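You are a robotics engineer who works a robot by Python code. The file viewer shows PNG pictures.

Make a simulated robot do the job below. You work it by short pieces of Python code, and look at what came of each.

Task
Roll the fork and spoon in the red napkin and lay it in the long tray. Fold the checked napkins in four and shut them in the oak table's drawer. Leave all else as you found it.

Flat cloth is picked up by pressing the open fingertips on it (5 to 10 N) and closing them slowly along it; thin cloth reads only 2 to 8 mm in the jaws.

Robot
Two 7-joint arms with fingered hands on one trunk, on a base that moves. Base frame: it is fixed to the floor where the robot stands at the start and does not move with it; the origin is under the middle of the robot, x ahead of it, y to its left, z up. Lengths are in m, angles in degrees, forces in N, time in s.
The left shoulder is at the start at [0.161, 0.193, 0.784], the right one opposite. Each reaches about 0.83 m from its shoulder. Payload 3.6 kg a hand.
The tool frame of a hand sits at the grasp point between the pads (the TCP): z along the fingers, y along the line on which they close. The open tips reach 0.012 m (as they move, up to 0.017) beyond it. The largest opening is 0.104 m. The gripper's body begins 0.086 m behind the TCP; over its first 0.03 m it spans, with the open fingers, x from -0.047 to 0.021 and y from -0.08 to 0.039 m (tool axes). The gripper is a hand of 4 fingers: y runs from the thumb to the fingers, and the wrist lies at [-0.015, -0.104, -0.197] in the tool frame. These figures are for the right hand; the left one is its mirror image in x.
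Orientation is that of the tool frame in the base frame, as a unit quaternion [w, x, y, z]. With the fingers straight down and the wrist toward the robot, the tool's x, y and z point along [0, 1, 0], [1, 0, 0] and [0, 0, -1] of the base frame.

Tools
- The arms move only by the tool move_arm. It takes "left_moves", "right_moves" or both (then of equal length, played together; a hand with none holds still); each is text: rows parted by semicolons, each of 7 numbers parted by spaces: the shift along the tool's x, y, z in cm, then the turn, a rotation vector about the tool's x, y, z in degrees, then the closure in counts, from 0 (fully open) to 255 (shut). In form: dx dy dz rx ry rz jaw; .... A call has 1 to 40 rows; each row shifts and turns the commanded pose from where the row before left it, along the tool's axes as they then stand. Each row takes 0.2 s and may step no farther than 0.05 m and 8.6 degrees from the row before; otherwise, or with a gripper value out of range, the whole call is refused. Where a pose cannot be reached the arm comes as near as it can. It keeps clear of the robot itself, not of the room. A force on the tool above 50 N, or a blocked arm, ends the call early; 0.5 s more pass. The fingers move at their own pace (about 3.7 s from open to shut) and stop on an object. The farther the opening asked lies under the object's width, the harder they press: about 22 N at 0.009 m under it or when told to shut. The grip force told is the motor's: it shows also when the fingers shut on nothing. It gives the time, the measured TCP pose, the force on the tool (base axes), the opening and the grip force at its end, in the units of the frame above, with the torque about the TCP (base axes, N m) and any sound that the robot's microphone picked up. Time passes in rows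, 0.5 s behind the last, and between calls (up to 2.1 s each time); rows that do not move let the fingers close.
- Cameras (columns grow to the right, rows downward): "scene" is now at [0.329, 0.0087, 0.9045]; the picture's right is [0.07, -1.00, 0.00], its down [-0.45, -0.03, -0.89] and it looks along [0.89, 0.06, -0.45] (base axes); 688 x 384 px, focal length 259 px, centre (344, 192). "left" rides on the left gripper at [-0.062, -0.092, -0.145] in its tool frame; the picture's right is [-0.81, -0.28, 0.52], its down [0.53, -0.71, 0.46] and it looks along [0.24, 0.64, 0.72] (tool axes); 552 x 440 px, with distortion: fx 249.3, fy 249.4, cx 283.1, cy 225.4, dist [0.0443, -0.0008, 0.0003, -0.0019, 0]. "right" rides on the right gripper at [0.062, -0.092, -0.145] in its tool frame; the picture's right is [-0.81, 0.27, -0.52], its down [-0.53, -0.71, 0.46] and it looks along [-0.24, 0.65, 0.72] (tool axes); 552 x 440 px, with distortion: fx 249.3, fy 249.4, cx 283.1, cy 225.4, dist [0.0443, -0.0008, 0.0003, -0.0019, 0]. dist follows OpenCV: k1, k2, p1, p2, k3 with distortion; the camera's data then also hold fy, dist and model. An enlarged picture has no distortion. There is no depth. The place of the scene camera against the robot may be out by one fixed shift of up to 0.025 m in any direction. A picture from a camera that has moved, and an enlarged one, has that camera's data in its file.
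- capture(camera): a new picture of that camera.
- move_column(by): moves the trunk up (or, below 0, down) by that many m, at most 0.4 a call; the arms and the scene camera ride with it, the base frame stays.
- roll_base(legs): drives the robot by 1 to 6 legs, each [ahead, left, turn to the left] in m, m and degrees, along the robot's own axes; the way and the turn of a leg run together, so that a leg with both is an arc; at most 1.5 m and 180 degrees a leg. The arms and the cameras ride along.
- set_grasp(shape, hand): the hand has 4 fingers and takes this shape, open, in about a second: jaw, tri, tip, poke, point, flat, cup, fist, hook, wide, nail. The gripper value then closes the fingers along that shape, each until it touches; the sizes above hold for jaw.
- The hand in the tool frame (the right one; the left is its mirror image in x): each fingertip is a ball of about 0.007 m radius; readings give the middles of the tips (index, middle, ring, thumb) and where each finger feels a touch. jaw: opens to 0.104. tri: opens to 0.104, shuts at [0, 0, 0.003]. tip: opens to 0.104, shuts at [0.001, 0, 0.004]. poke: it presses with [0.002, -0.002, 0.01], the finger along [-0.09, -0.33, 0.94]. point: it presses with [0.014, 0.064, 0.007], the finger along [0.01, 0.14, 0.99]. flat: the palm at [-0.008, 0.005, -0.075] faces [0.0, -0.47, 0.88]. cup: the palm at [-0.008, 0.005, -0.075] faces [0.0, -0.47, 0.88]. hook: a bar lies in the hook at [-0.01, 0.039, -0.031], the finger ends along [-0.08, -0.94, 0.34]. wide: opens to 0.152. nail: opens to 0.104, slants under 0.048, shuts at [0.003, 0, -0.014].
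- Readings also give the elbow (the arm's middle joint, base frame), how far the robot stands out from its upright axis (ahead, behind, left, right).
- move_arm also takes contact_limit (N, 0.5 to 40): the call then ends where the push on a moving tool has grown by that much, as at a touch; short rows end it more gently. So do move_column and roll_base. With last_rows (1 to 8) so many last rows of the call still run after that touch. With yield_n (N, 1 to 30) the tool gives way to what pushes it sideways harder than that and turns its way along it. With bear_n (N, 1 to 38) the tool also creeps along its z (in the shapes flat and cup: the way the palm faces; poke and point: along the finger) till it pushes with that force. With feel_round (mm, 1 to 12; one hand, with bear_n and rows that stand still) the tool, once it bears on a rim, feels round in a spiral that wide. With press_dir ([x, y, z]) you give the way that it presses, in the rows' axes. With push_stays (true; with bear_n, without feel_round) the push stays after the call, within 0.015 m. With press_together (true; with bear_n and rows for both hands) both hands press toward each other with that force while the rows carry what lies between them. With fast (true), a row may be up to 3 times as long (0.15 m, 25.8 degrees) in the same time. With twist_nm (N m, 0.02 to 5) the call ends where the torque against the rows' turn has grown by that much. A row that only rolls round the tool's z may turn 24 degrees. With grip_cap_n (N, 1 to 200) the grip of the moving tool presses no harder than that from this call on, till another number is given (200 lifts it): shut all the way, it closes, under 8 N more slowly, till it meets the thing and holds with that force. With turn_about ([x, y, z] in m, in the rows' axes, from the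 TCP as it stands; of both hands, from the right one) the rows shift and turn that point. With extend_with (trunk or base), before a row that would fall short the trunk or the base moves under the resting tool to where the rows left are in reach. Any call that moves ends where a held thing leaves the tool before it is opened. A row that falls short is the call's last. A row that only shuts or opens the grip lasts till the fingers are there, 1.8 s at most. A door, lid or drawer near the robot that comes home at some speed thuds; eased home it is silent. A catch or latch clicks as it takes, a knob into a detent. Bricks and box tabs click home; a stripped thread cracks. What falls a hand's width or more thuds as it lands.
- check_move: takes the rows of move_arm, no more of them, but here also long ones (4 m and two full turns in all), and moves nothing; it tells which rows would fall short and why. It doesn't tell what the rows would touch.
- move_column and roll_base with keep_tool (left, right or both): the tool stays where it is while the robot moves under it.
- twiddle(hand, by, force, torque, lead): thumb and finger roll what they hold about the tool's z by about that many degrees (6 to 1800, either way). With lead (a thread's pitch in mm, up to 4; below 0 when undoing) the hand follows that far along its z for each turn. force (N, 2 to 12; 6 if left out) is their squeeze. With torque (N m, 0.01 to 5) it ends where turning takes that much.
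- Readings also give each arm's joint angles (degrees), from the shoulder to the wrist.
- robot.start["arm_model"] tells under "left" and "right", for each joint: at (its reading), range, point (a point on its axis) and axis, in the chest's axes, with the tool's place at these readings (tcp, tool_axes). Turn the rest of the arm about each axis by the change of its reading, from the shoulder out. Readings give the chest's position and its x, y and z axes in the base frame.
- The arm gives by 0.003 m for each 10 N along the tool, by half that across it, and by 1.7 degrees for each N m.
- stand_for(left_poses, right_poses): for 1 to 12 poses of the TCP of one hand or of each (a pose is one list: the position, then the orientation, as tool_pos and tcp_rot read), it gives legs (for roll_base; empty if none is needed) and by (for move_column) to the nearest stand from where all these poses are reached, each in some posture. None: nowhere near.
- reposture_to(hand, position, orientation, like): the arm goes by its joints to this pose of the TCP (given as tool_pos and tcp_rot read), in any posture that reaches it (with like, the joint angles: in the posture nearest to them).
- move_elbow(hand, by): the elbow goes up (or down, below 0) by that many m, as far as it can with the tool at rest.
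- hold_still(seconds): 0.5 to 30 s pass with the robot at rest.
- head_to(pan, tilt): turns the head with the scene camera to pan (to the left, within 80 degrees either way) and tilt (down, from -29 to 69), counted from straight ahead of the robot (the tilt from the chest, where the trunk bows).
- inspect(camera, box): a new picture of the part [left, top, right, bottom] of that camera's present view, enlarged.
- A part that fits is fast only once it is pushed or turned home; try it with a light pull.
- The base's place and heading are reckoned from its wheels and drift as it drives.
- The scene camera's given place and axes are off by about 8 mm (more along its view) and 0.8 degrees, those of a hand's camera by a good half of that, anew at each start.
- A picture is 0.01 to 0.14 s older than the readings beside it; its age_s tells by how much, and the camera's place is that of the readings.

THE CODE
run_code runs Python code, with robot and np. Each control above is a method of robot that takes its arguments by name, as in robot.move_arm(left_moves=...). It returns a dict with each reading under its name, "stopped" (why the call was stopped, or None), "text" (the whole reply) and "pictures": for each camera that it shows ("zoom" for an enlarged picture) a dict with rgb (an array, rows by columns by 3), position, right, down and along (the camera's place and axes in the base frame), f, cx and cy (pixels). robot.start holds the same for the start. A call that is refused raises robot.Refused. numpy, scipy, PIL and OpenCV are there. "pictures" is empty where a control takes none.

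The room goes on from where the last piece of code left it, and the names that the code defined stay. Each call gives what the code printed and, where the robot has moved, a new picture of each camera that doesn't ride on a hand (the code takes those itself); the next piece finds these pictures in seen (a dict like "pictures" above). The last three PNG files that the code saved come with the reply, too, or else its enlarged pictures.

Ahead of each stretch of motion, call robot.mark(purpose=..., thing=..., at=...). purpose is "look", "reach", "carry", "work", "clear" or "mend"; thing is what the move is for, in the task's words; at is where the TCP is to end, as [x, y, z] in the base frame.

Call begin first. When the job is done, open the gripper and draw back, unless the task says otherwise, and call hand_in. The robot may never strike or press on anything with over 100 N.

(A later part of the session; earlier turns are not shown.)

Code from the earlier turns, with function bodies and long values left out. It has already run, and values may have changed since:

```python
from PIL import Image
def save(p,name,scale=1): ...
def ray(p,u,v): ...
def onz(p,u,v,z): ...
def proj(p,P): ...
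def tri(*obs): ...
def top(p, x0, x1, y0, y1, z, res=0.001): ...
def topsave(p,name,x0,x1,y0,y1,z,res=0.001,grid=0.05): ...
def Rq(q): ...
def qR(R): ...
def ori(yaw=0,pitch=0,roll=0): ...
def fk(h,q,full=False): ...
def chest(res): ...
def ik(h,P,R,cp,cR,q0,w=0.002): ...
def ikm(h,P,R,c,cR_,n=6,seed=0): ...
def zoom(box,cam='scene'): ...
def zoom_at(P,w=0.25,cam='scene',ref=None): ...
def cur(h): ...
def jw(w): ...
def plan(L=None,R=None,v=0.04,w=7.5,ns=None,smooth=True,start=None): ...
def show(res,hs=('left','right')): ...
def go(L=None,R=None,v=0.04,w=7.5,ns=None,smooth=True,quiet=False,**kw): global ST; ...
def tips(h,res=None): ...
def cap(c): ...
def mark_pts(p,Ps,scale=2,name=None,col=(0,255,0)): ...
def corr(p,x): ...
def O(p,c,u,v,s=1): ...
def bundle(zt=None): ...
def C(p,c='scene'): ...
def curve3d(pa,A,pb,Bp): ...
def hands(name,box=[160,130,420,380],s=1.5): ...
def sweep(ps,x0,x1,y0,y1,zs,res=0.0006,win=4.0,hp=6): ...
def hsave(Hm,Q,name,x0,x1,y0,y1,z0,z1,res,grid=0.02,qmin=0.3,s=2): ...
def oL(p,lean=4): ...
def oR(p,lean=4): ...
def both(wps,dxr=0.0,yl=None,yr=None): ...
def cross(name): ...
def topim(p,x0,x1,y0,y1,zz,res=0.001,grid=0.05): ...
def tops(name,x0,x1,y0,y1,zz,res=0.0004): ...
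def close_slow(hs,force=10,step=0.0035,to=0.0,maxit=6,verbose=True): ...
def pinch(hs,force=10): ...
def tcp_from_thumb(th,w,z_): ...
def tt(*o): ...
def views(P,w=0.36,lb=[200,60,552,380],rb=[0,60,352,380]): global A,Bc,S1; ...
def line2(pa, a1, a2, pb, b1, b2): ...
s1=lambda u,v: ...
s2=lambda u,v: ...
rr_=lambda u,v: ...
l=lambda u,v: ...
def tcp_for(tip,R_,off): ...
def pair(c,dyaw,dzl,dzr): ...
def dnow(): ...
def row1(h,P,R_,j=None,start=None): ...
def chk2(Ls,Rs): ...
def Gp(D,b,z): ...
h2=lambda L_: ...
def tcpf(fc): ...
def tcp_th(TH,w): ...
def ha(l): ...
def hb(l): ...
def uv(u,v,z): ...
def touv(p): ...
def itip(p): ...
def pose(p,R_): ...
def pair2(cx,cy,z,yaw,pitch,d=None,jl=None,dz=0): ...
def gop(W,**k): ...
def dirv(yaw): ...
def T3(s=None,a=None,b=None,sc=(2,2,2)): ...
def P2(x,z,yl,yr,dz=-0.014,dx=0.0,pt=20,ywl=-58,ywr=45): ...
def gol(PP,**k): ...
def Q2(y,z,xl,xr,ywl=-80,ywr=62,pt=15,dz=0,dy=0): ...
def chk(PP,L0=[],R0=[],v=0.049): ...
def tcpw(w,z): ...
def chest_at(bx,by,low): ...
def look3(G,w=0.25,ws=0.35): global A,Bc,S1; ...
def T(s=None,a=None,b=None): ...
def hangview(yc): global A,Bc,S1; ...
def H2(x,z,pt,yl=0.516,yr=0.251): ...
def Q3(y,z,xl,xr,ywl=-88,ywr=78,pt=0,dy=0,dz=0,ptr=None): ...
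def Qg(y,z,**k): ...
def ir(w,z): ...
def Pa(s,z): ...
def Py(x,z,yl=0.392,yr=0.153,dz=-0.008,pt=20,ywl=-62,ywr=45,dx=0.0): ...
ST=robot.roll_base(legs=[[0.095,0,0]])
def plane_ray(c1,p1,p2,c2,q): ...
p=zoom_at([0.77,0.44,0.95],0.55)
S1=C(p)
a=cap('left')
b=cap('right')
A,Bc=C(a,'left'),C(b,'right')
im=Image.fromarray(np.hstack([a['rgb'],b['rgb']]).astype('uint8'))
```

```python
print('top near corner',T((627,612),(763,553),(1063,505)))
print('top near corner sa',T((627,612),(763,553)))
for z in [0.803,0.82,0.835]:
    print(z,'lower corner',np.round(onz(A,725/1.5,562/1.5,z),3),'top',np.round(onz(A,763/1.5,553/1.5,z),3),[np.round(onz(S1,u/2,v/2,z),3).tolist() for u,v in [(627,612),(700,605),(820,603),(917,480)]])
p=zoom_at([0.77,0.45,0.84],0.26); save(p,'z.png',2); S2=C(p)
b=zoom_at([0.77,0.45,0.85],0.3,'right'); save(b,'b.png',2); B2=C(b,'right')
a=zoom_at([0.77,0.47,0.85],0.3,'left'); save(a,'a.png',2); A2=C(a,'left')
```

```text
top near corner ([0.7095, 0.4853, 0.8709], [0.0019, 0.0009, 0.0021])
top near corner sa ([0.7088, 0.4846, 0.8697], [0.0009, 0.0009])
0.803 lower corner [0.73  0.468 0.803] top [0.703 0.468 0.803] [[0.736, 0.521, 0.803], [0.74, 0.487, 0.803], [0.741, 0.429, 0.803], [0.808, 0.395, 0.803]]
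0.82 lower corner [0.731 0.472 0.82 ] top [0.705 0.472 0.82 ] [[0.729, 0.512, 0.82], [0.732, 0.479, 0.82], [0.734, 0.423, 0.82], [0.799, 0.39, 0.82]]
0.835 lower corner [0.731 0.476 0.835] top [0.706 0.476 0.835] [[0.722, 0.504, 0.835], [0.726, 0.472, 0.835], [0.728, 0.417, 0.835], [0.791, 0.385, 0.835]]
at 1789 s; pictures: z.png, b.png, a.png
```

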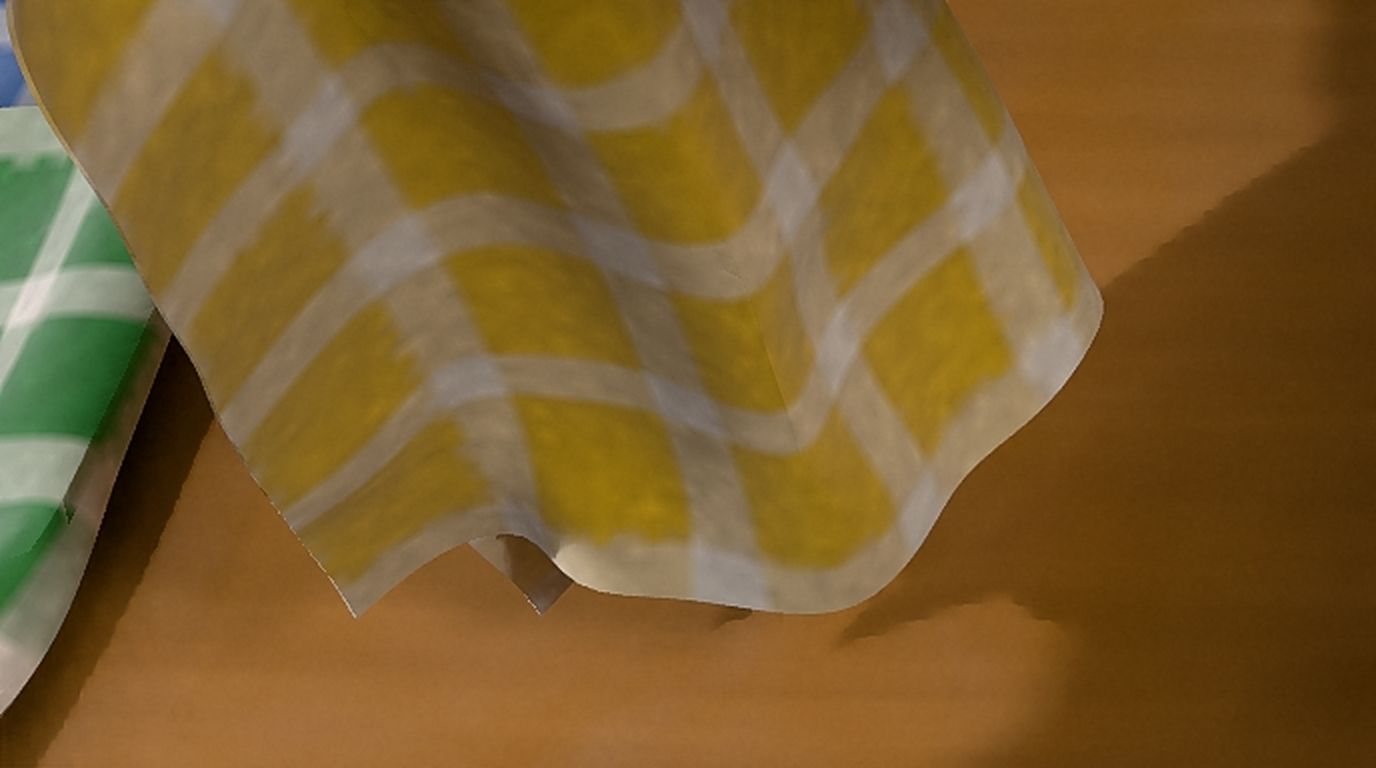

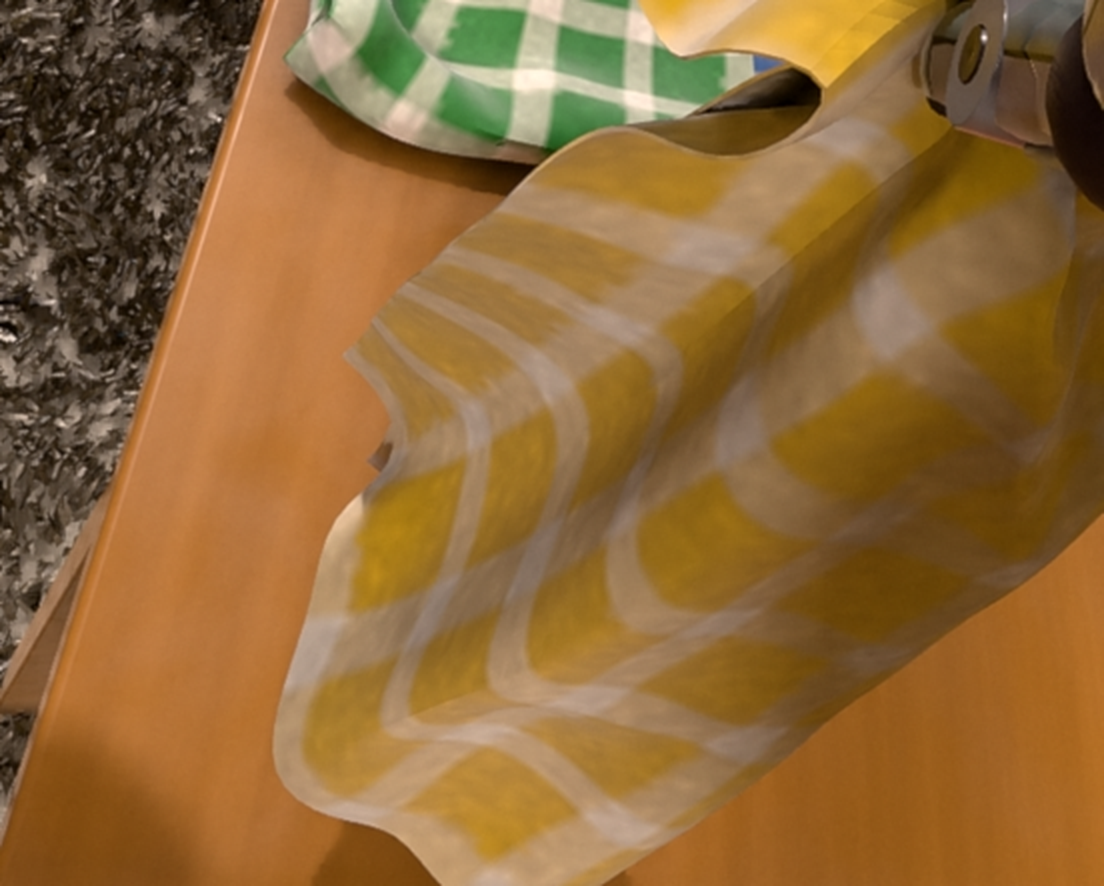

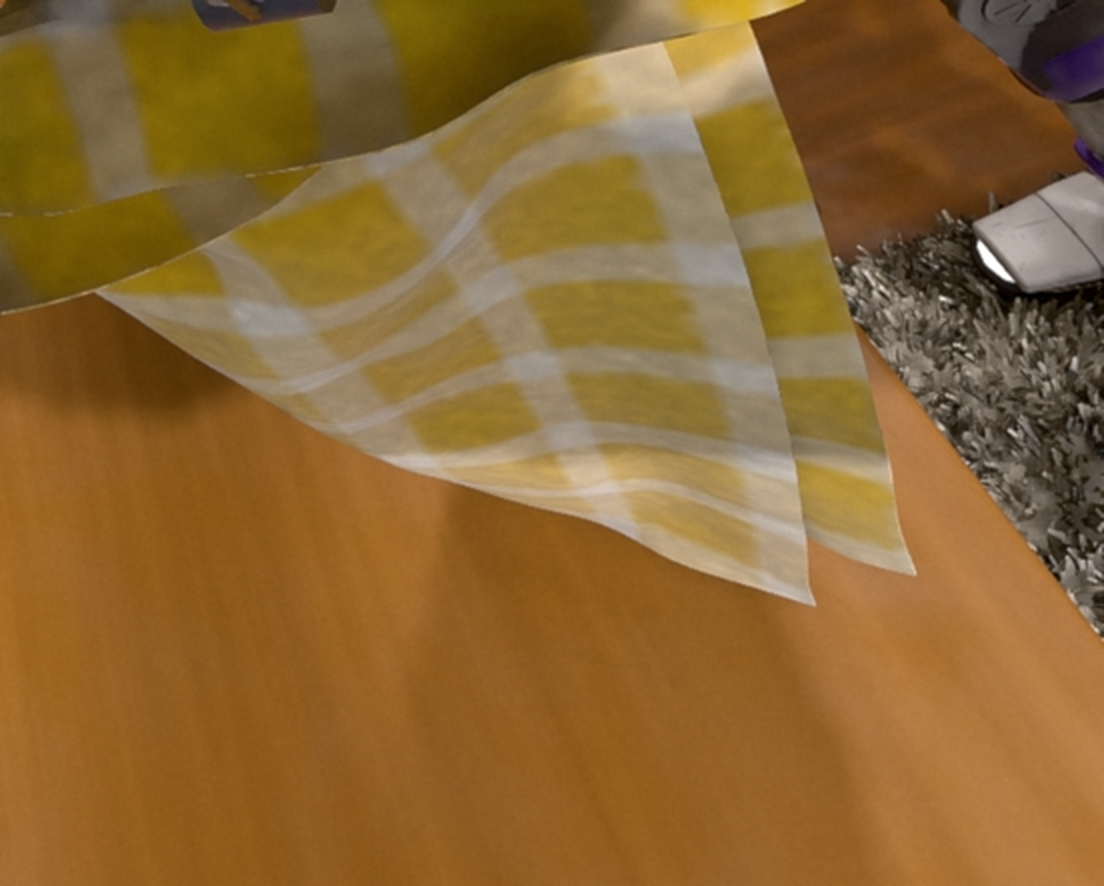

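```python
xl,xr=0.8186,0.7366
r=gol([Q3(0.44,1.083,xl,xr,-84,72,12,dy=0.002),Q3(0.40,1.070,xl,xr,-84,73,12,dy=0.002),Q3(0.355,1.058,xl,xr,-84,74,12,dy=0.002)],ns=[3,4,4])
def hv(P,w=0.45,wh=0.36):
    global S1,A,Bc
    p=zoom_at(P,w); save(p,'z.png',2); S1=C(p)
    a=zoom_at(P,wh,'left'); b=zoom_at(P,wh,'right'); A,Bc=C(a,'left'),C(b,'right')
    H=min(a['rgb'].shape[0],b['rgb'].shape[0])
    im=Image.fromarray(np.hstack([a['rgb'][:H],b['rgb'][:H]]).astype('uint8')); im.resize((int(im.width*1.5),int(im.height*1.5)),Image.LANCZOS).save('h.png')
hv([0.77,0.39,0.85])
```

```text
t 1791.3 stopped: None
left [0.8189, 0.3569, 1.0573] ypr [-83.9  12.1  -0.1] F [0.4, 0.8, 0.6] w 0.005 g 20.1 q [71, 52, -46, 97, 107, -74, -51]
right [0.7375, 0.3553, 1.0577] ypr [74.2 12.   0.1] F [0.2, -1.4, -0.1] w 0.0053 g 19.8 q [86, 21, -75, 114, 61, -57, 17]
  > left joints allow a turn about the tool's z of: [140.0, -190.0]
  > right joints allow a turn about the tool's z of: [150.0, -180.0]
  > stops so far: 1, the hardest at 62 N
at 1792 s; pictures: scene, z.png, h.png
```

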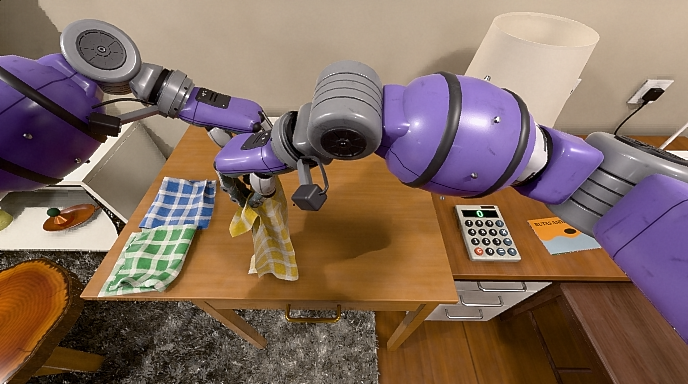

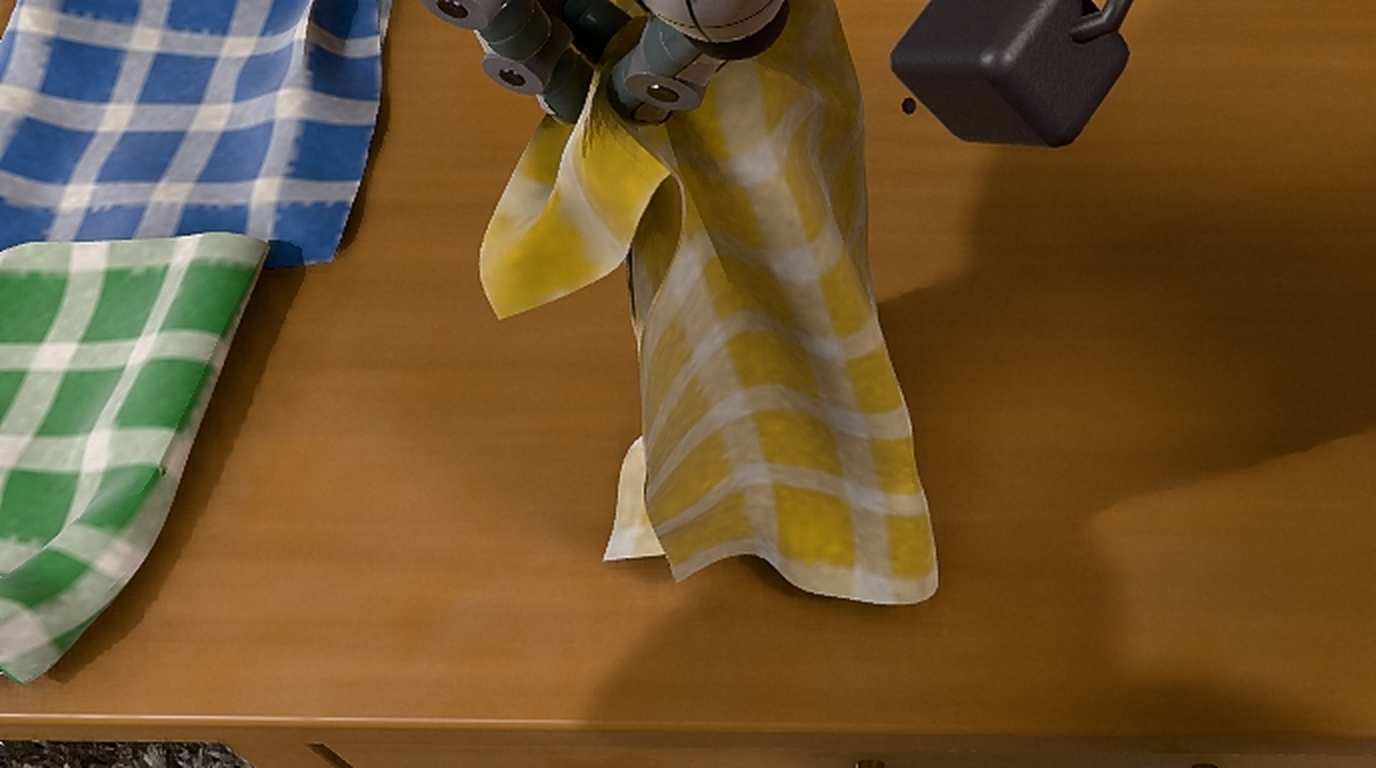

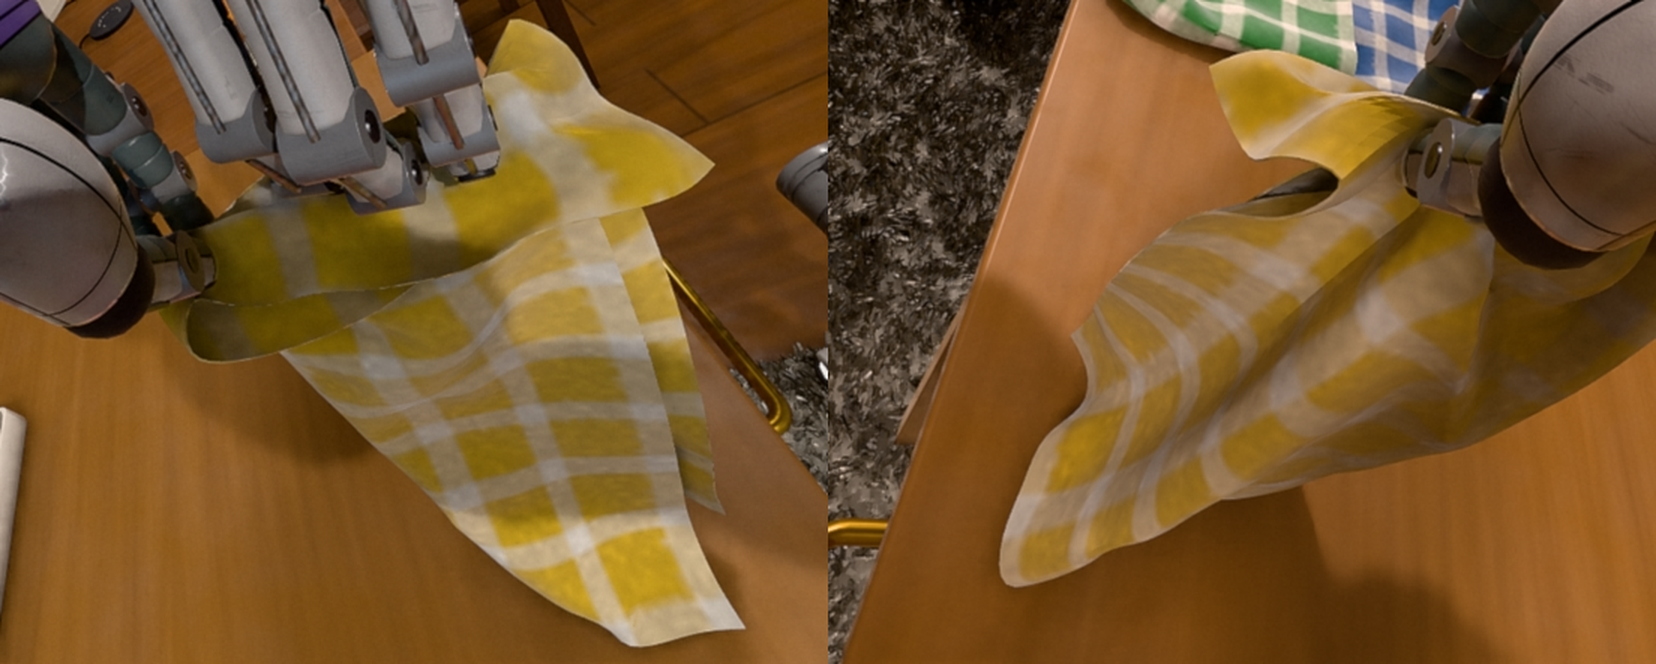

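```python
print('top near corner',T((677,581),(722,512),(1072,335)))
print('lower near corner',T((604,560),(745,628)))
print('bulge',T((930,597),None,(1005,578)))
print('stripe1',T((765,560),None,(1080,405)),'stripe2',T((875,600),None,(1020,520)))
print([np.round(onz(A,u/1.5,v/1.5,0.803),3).tolist() for u,v in [(745,628),(635,646),(590,622),(520,580),(450,520)]])
print([np.round(onz(Bc,(u-828)/1.5,v/1.5,0.803),3).tolist() for u,v in [(1100,555),(1160,535),(1220,500),(1300,485)]])
```

```text
top near corner ([0.7139, 0.3958, 0.8222], [0.0005, 0.002, 0.0019])
lower near corner ([0.7301, 0.4291, 0.8013], [0.001, 0.001])
bulge ([0.7102, 0.314, 0.8208], [0.0005, 0.0005])
stripe1 ([0.7208, 0.369, 0.8241], [0.0005, 0.0005]) stripe2 ([0.7112, 0.3325, 0.8152], [0.0, 0.0])
[[0.731, 0.429, 0.803], [0.772, 0.428, 0.803], [0.784, 0.417, 0.803], [0.806, 0.397, 0.803], [0.828, 0.365, 0.803]]
[[0.744, 0.325, 0.803], [0.766, 0.332, 0.803], [0.789, 0.345, 0.803], [0.826, 0.353, 0.803]]
at 1792 s; pictures: none, as the robot has not moved
```

```python
seq=[Q3(0.35,1.036,xl+0.012,xr+0.012,-82,78,12,dy=0.002),Q3(0.335,1.018,xl+0.045,xr+0.044,-80,82,12,dy=0.002)]
later=[Q3(0.26,0.99,xl+0.045,xr+0.044,-76,82,12,dy=0.002),Q3(0.19,0.935,xl+0.045,xr+0.044,-76,82,10,dy=0.002),Q3(0.33,0.82,xl+0.045,xr+0.044,-80,80,0,dy=0.002)]
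m,e,n=plan([p[0] for p in seq+later],[p[1] for p in seq+later],ns=[3,4,4,4,8]); print(robot.check_move(**m)['text'][:600])
```

```text
every row is in reach
left fingertips at the last pose, as now bent (base frame): [[0.861, 0.321, 0.817], [0.877, 0.326, 0.817], [0.893, 0.332, 0.82], [0.863, 0.335, 0.819]]
right fingertips at the last pose, as now bent (base frame): [[0.777, 0.341, 0.817], [0.792, 0.339, 0.818], [0.808, 0.332, 0.82], [0.779, 0.327, 0.82]]
at 1792 s; pictures: scene
```

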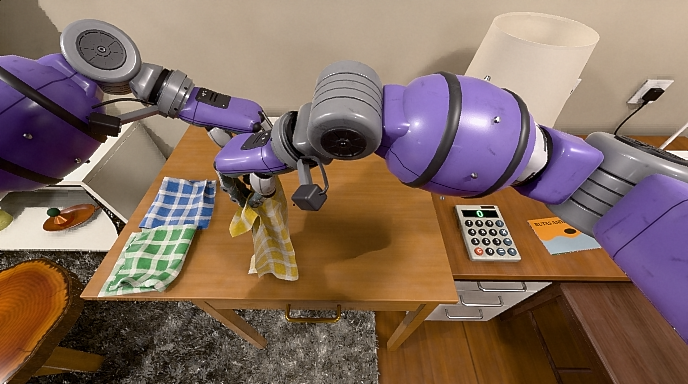

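```python
r=gol(seq,ns=[3,4])
hv([0.79,0.37,0.85])
```

```text
t 1793.8 stopped: None
left [0.8644, 0.3372, 1.0178] ypr [-79.7  11.6  -0. ] F [0.3, 0.8, 0.5] w 0.005 g 19.9 q [71, 44, -48, 87, 101, -70, -52]
right [0.7804, 0.335, 1.0182] ypr [82.  12.2  0. ] F [0.0, -1.1, 0.0] w 0.0053 g 20.5 q [83, 23, -75, 101, 77, -50, -10]
  > left joints allow a turn about the tool's z of: [130.0, -200.0]
  > right joints allow a turn about the tool's z of: [170.0, -160.0]
  > stops so far: 1, the hardest at 62 N
at 1794 s; pictures: scene, z.png, h.png
```

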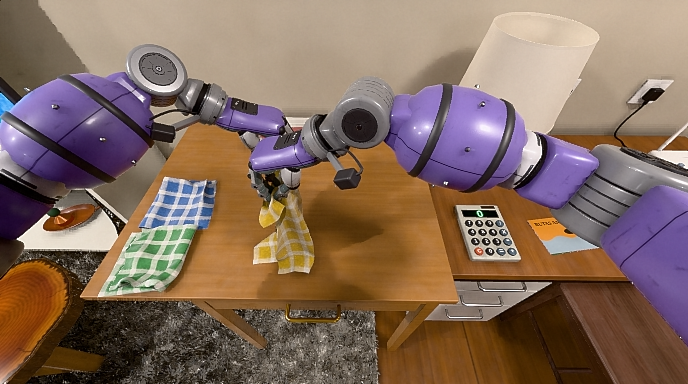

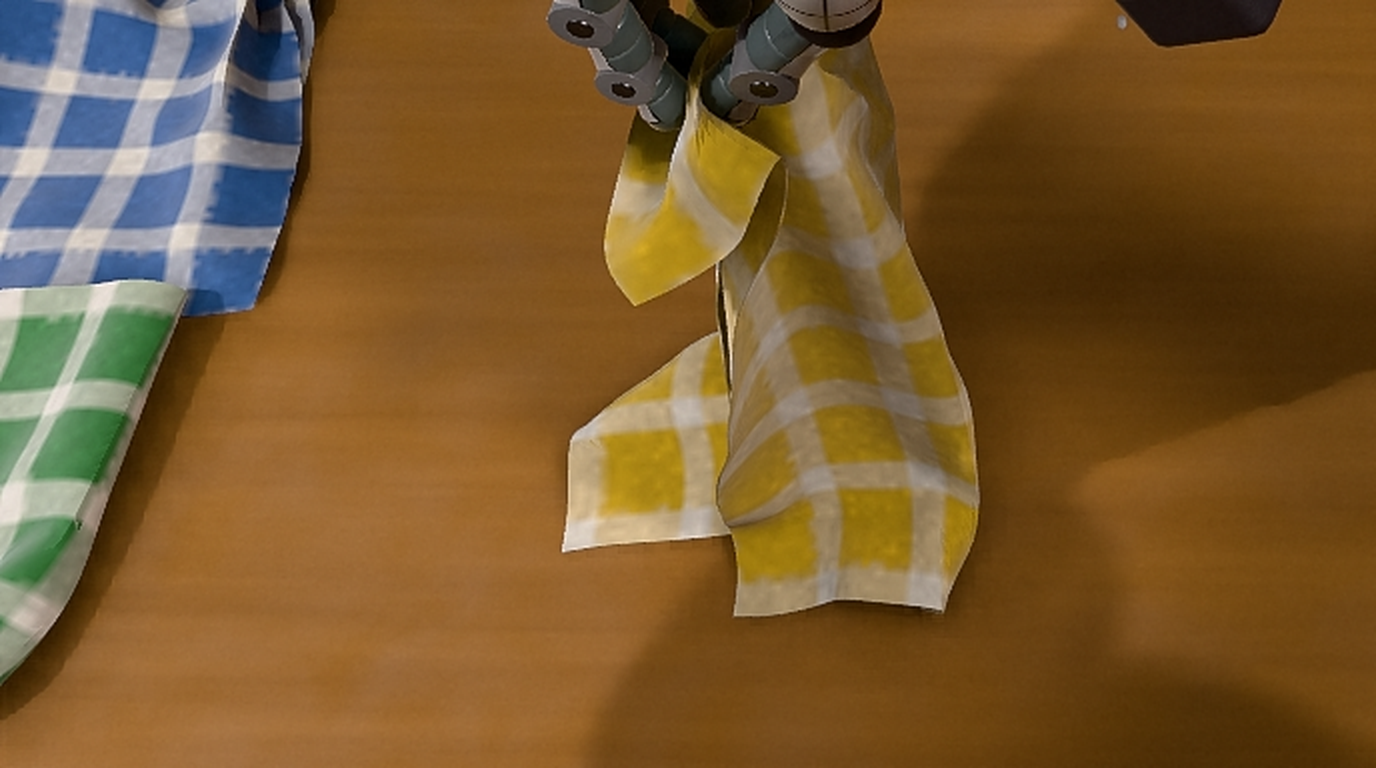

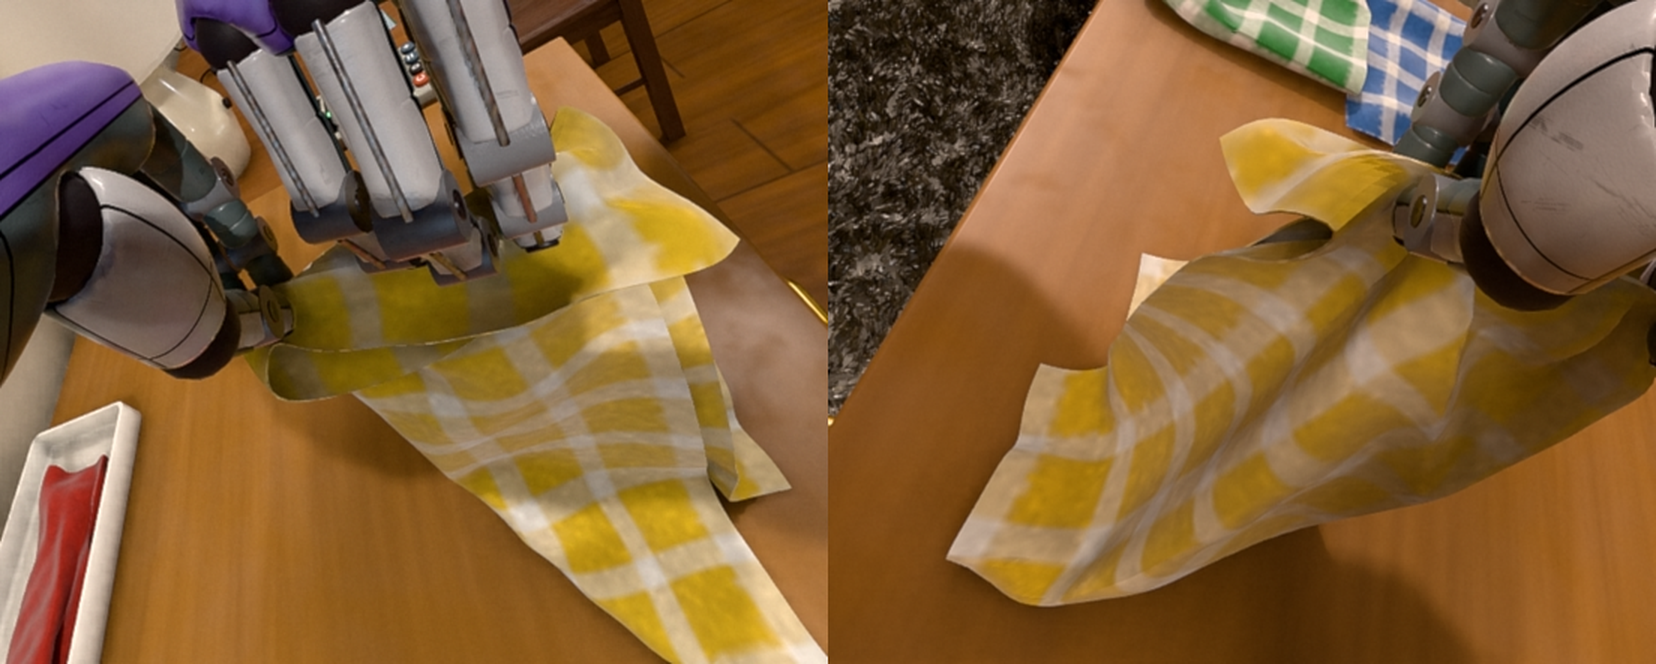

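```python
robot.mark(purpose='mend',thing='yellow checked napkin',at=[0.80,0.45,1.105])
xl,xr=0.882,0.797
r=gol([Q3(0.36,1.10,0.868,0.784,-78,84,12,dy=0.004),Q3(0.44,1.105,xl,xr,-74,88,12,dy=0.012)],ns=[5,5])
hv([0.82,0.44,0.88],0.5,0.42)
```

```text
t 1796.9 stopped: None
left [0.8818, 0.4524, 1.1044] ypr [-74.1  12.3   0.2] F [0.6, 0.4, 0.4] w 0.005 g 19.6 q [79, 52, -42, 77, 108, -82, -56]
right [0.7973, 0.4405, 1.1049] ypr [87.9 11.9  0.2] F [-0.1, -0.7, 0.2] w 0.0053 g 19.6 q [95, 2, -72, 79, 87, -57, -16]
  > left joints allow a turn about the tool's z of: [100.0, -230.0]
  > right joints allow a turn about the tool's z of: [120.0, -50.0]
  > stops so far: 1, the hardest at 62 N
at 1798 s; pictures: scene, z.png, h.png
```

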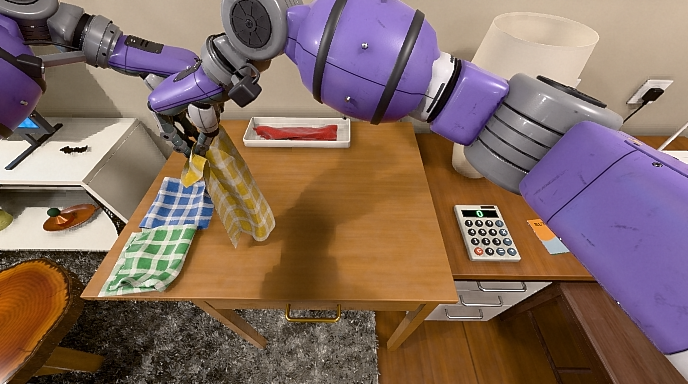

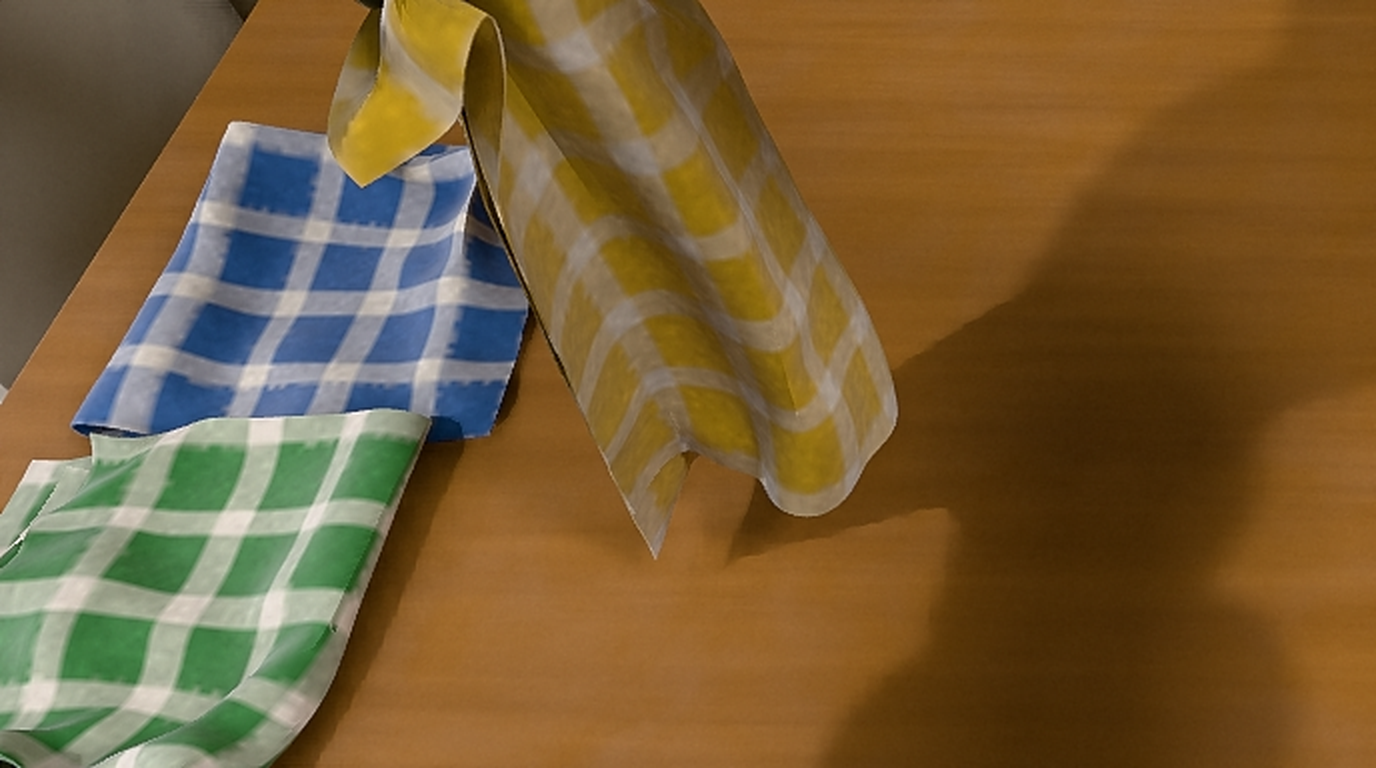

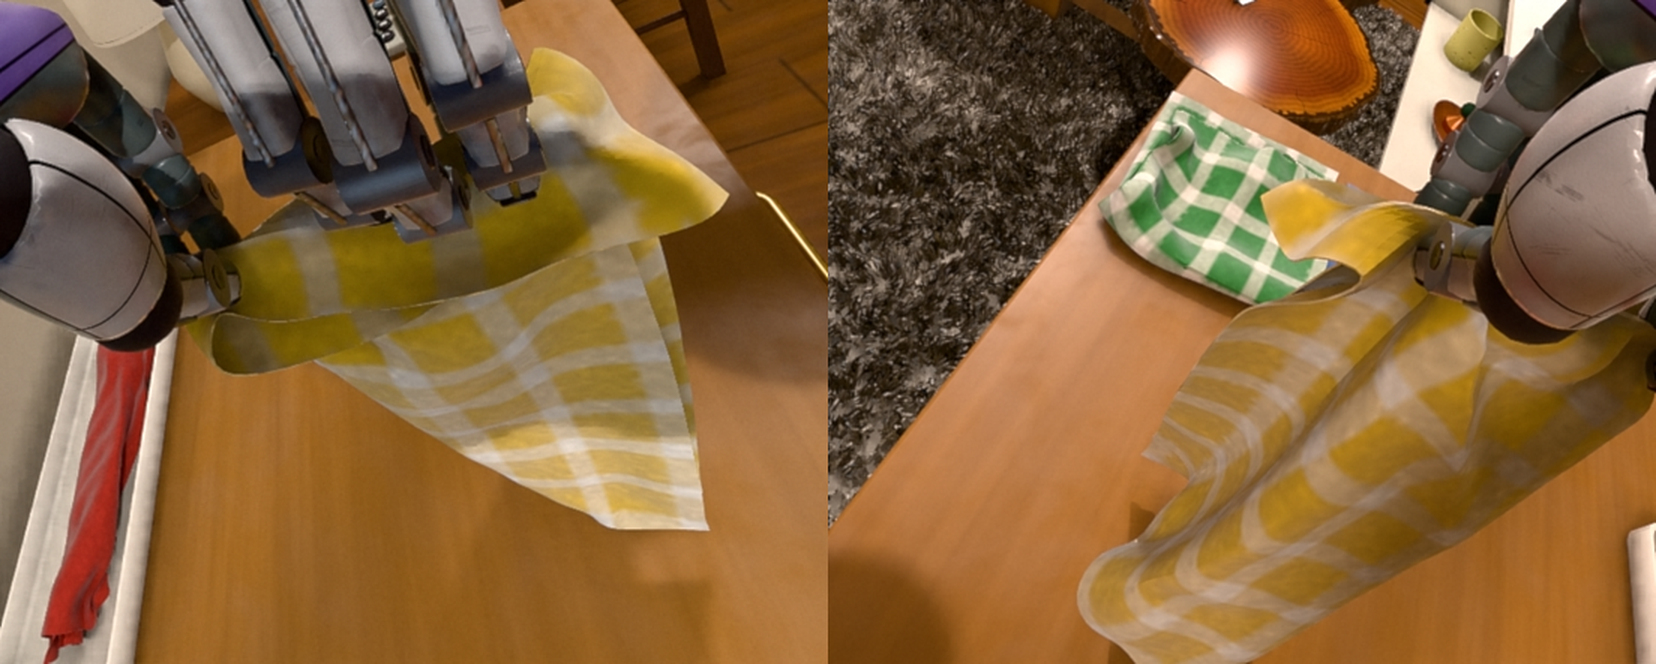

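```python
print('near corner',T((655,558),None,(1143,455)),T((655,558),(708,530)))
print('stripe1',T((685,452),None,(1192,478)),T((693,455),(610,527)))
print('bulge',T((805,516),None,(1080,605)), T((765,480),None,(1140,542)))
for z in (0.82,0.84): print(np.round(onz(S1,895/2,420/2,z),3),np.round(onz(S1,860/2,465/2,z),3))
```

```text
near corner ([0.7793, 0.4662, 0.8238], [0.0013, 0.0013]) ([0.7809, 0.4664, 0.8237], [0.002, 0.002])
stripe1 ([0.8018, 0.4494, 0.8638], [0.0003, 0.0003]) ([0.8225, 0.4625, 0.8282], [0.0009, 0.0009])
bulge ([0.777, 0.3948, 0.8648], [0.0048, 0.0048]) ([0.7914, 0.4181, 0.862], [0.0001, 0.0001])
[0.844 0.389 0.82 ] [0.823 0.399 0.82 ]
[0.831 0.382 0.84 ] [0.811 0.392 0.84 ]
at 1798 s; pictures: none, as the robot has not moved
```

```python
robot.mark(purpose='work',thing='yellow checked napkin',at=[0.73,0.395,1.02])
def Qy(xr,y,z,ywl=-74,ywr=88,pt=12,dx=0.085,dy=0.012,dz=0): return Q3(y,z,xr+dx,xr,ywl,ywr,pt,dy=dy,dz=dz)
r=gol([Qy(0.795,0.439,1.084),Qy(0.765,0.421,1.055),Qy(0.728,0.395,1.022,-76,86,dy=0.008)],ns=[2,4,5])
hv([0.79,0.42,0.85],0.45,0.38)
```

```text
t 1800.1 stopped: None
left [0.8127, 0.4031, 1.0227] ypr [-75.9  12.    0.1] F [0.5, 0.8, 0.8] w 0.005 g 20.0 q [62, 60, -44, 99, 107, -66, -52]
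right [0.7278, 0.3947, 1.0221] ypr [86.2 12.1 -0.2] F [0.0, -1.0, 0.0] w 0.0053 g 20.3 q [85, 14, -80, 103, 70, -50, 0]
  > left joints allow a turn about the tool's z of: [140.0, -190.0]
  > right joints allow a turn about the tool's z of: [170.0, -130.0]
  > stops so far: 1, the hardest at 62 N
at 1800 s; pictures: scene, z.png, h.png
```

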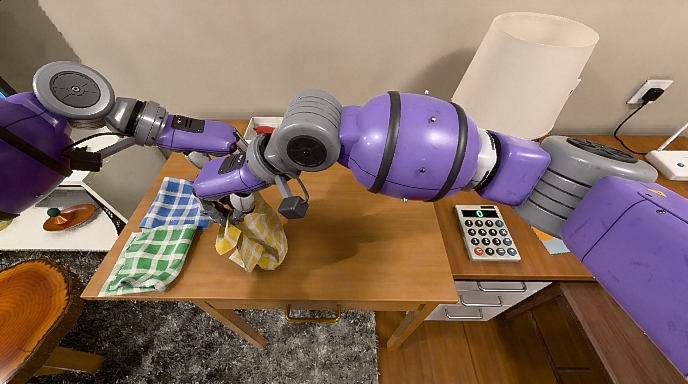

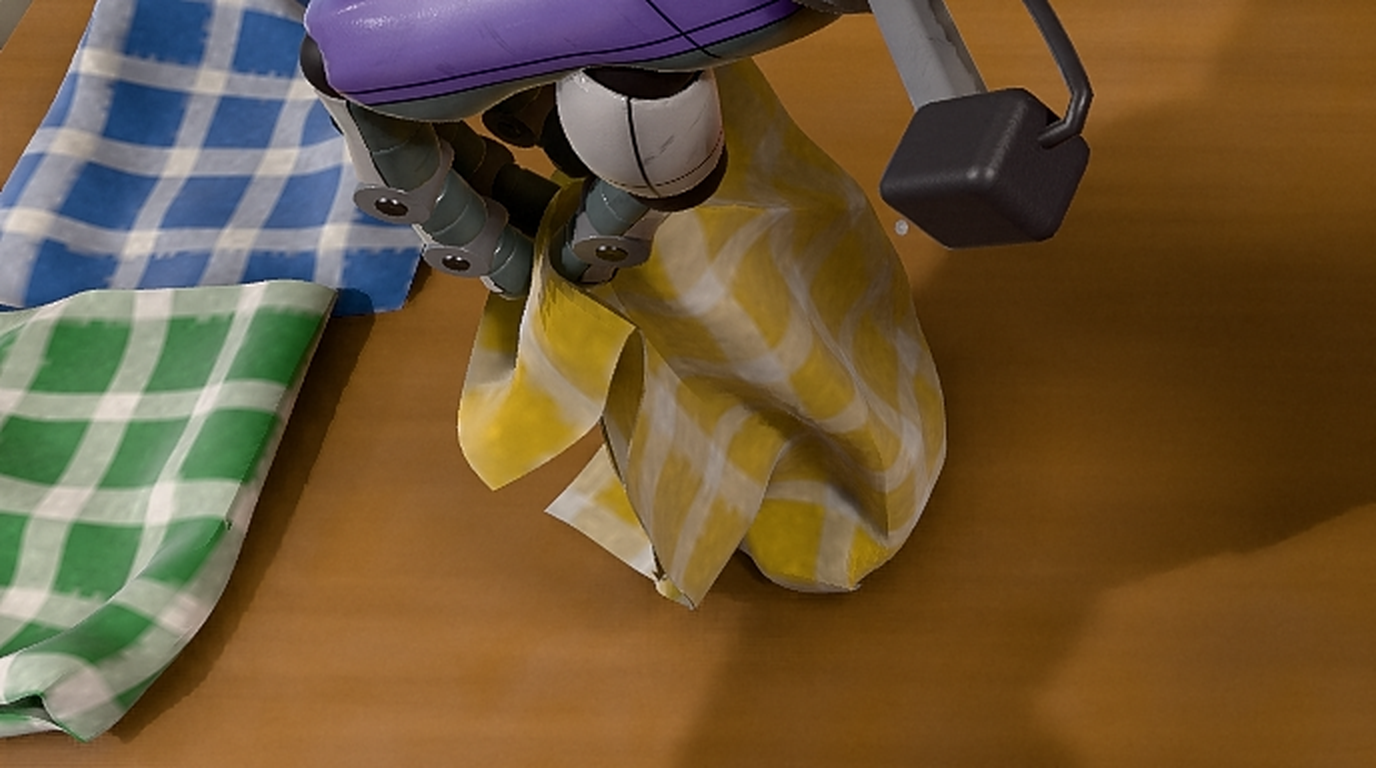

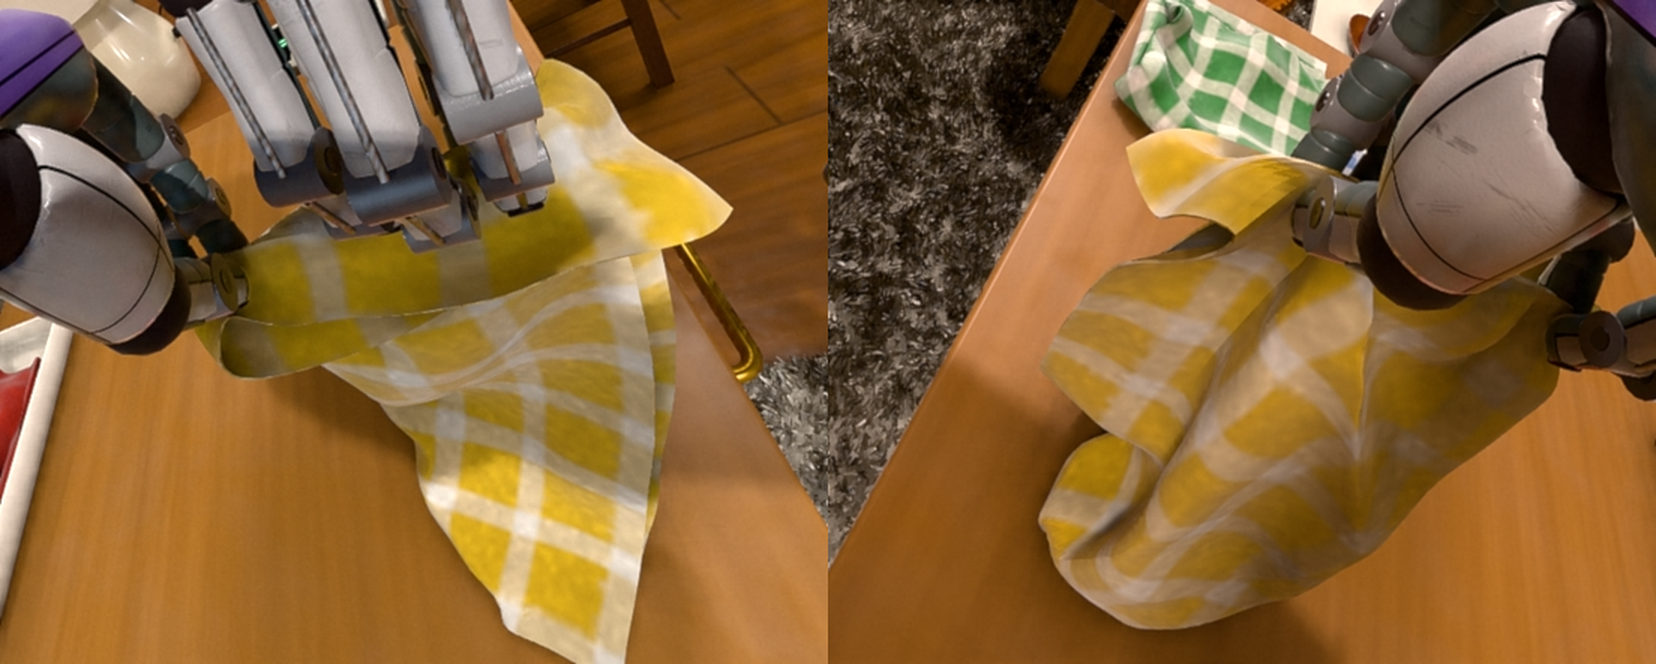

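```python
from scipy.spatial.transform import Rotation as Rot
PL=np.array([0.84,0.385,1.135]); 
def arcR(th,PL=PL,d=np.array([-0.083,-0.012,0]),R0=ori(84,12,0)):
    Q=Rot.from_rotvec(np.radians([0,-th,0])); return PL+Q.apply(d), Q*R0
p1,R1=arcR(0); p2,R2=arcR(25)
L=[(PL+[-0.01,0.008,-0.02],ori(-76,12,0),None),(PL,ori(-72,14,0),None)]
R=[(p1+[-0.01,0.008,-0.02],R1,None),(p2,R2,None)]
m,e,n=plan(L,R,ns=[6,5]); print(robot.check_move(**m)['text'][:500])
print(ST['text'][:900])
```

```text
every row is in reach
left fingertips at the last pose, as now bent (base frame): [[0.838, 0.373, 1.134], [0.854, 0.38, 1.134], [0.869, 0.388, 1.136], [0.839, 0.387, 1.133]]
right fingertips at the last pose, as now bent (base frame): [[0.762, 0.384, 1.097], [0.776, 0.382, 1.104], [0.791, 0.376, 1.112], [0.765, 0.369, 1.098]]
clock: 1800.1
left_tool_pos: [0.8127, 0.4031, 1.0227]
left_tcp_rot: [0.104, 0.987, 0.122, 0.014]
left_force: [0.5, 0.8, 0.8]
left_moment: [0.0, 0.07, -0.07]
left_gripper_width: 0.005
left_finger_force: 20.0
left_shape: jaw
left_fingertips: [[-0.0059, 0.0108, 0.0025], [0.0113, 0.0084, 0.0031], [0.0274, 0.0057, 0.0], [-0.0011, -0.0021, 0.0018]]
left_joint angles: [62.4, 59.5, -43.9, 99.2, 107.4, -65.9, -52.5]
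left_elbow: [0.528, 0.659, 1.16]
right_tool_pos: [0.7278, 0.3947, 1.0221]
right_tcp_rot: [0.005, 0.033, 0.994, 0.105]
right_force: [0.0, -1.0, 0.0]
right_moment: [0.09, 0.01, -0.01]
right_gripper_width: 0.0053
right_finger_force: 20.3
right_shape: jaw
right_fingertips: [[0.005, 0.0103, 0.0045], [-0.0114, 0.0096, 0.0036], [-0.0281, 0.0061, 0.0017], [0.0004, -0.0044, 0.0012]]
right_joint angles: [85.1, 14.4, -79.7, 103.1, 70.5, -49.8, -0.4]
right_elbow: [0.685, -0.033, 1.158]
left joint
at 1800 s; pictures: scene
```

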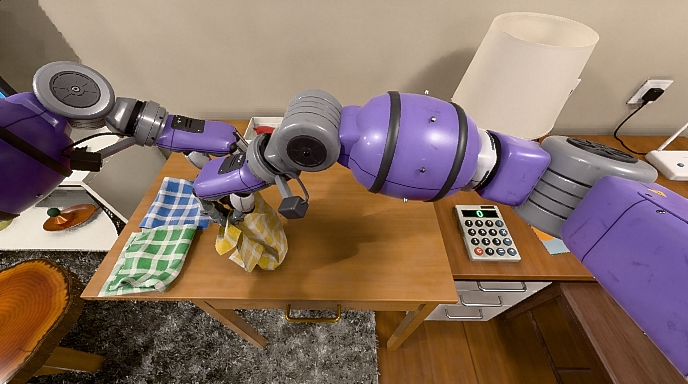

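```python
robot.mark(purpose='mend',thing='yellow checked napkin',at=p2.tolist())
r=go(L,R,ns=[6,5])
hv([0.80,0.39,0.95],0.55,0.42)
```

```text
t 1803.0 stopped: None
left [0.8408, 0.3848, 1.1351] ypr [-72.5  13.8  -0.2] F [0.3, 0.5, 0.1] w 0.005 g 19.9 q [78, 55, -43, 97, 108, -74, -39]
right [0.7648, 0.3728, 1.0997] ypr [ 89.4  13.4 -25.4] F [0.1, -1.0, 0.3] w 0.0053 g 20.2 q [93, 19, -78, 116, 49, -55, 8]
  > left joints allow a turn about the tool's z of: [140.0, -220.0]
  > right joints allow a turn about the tool's z of: [110.0, -190.0]
  > stops so far: 1, the hardest at 62 N
at 1804 s; pictures: scene, z.png, h.png
```

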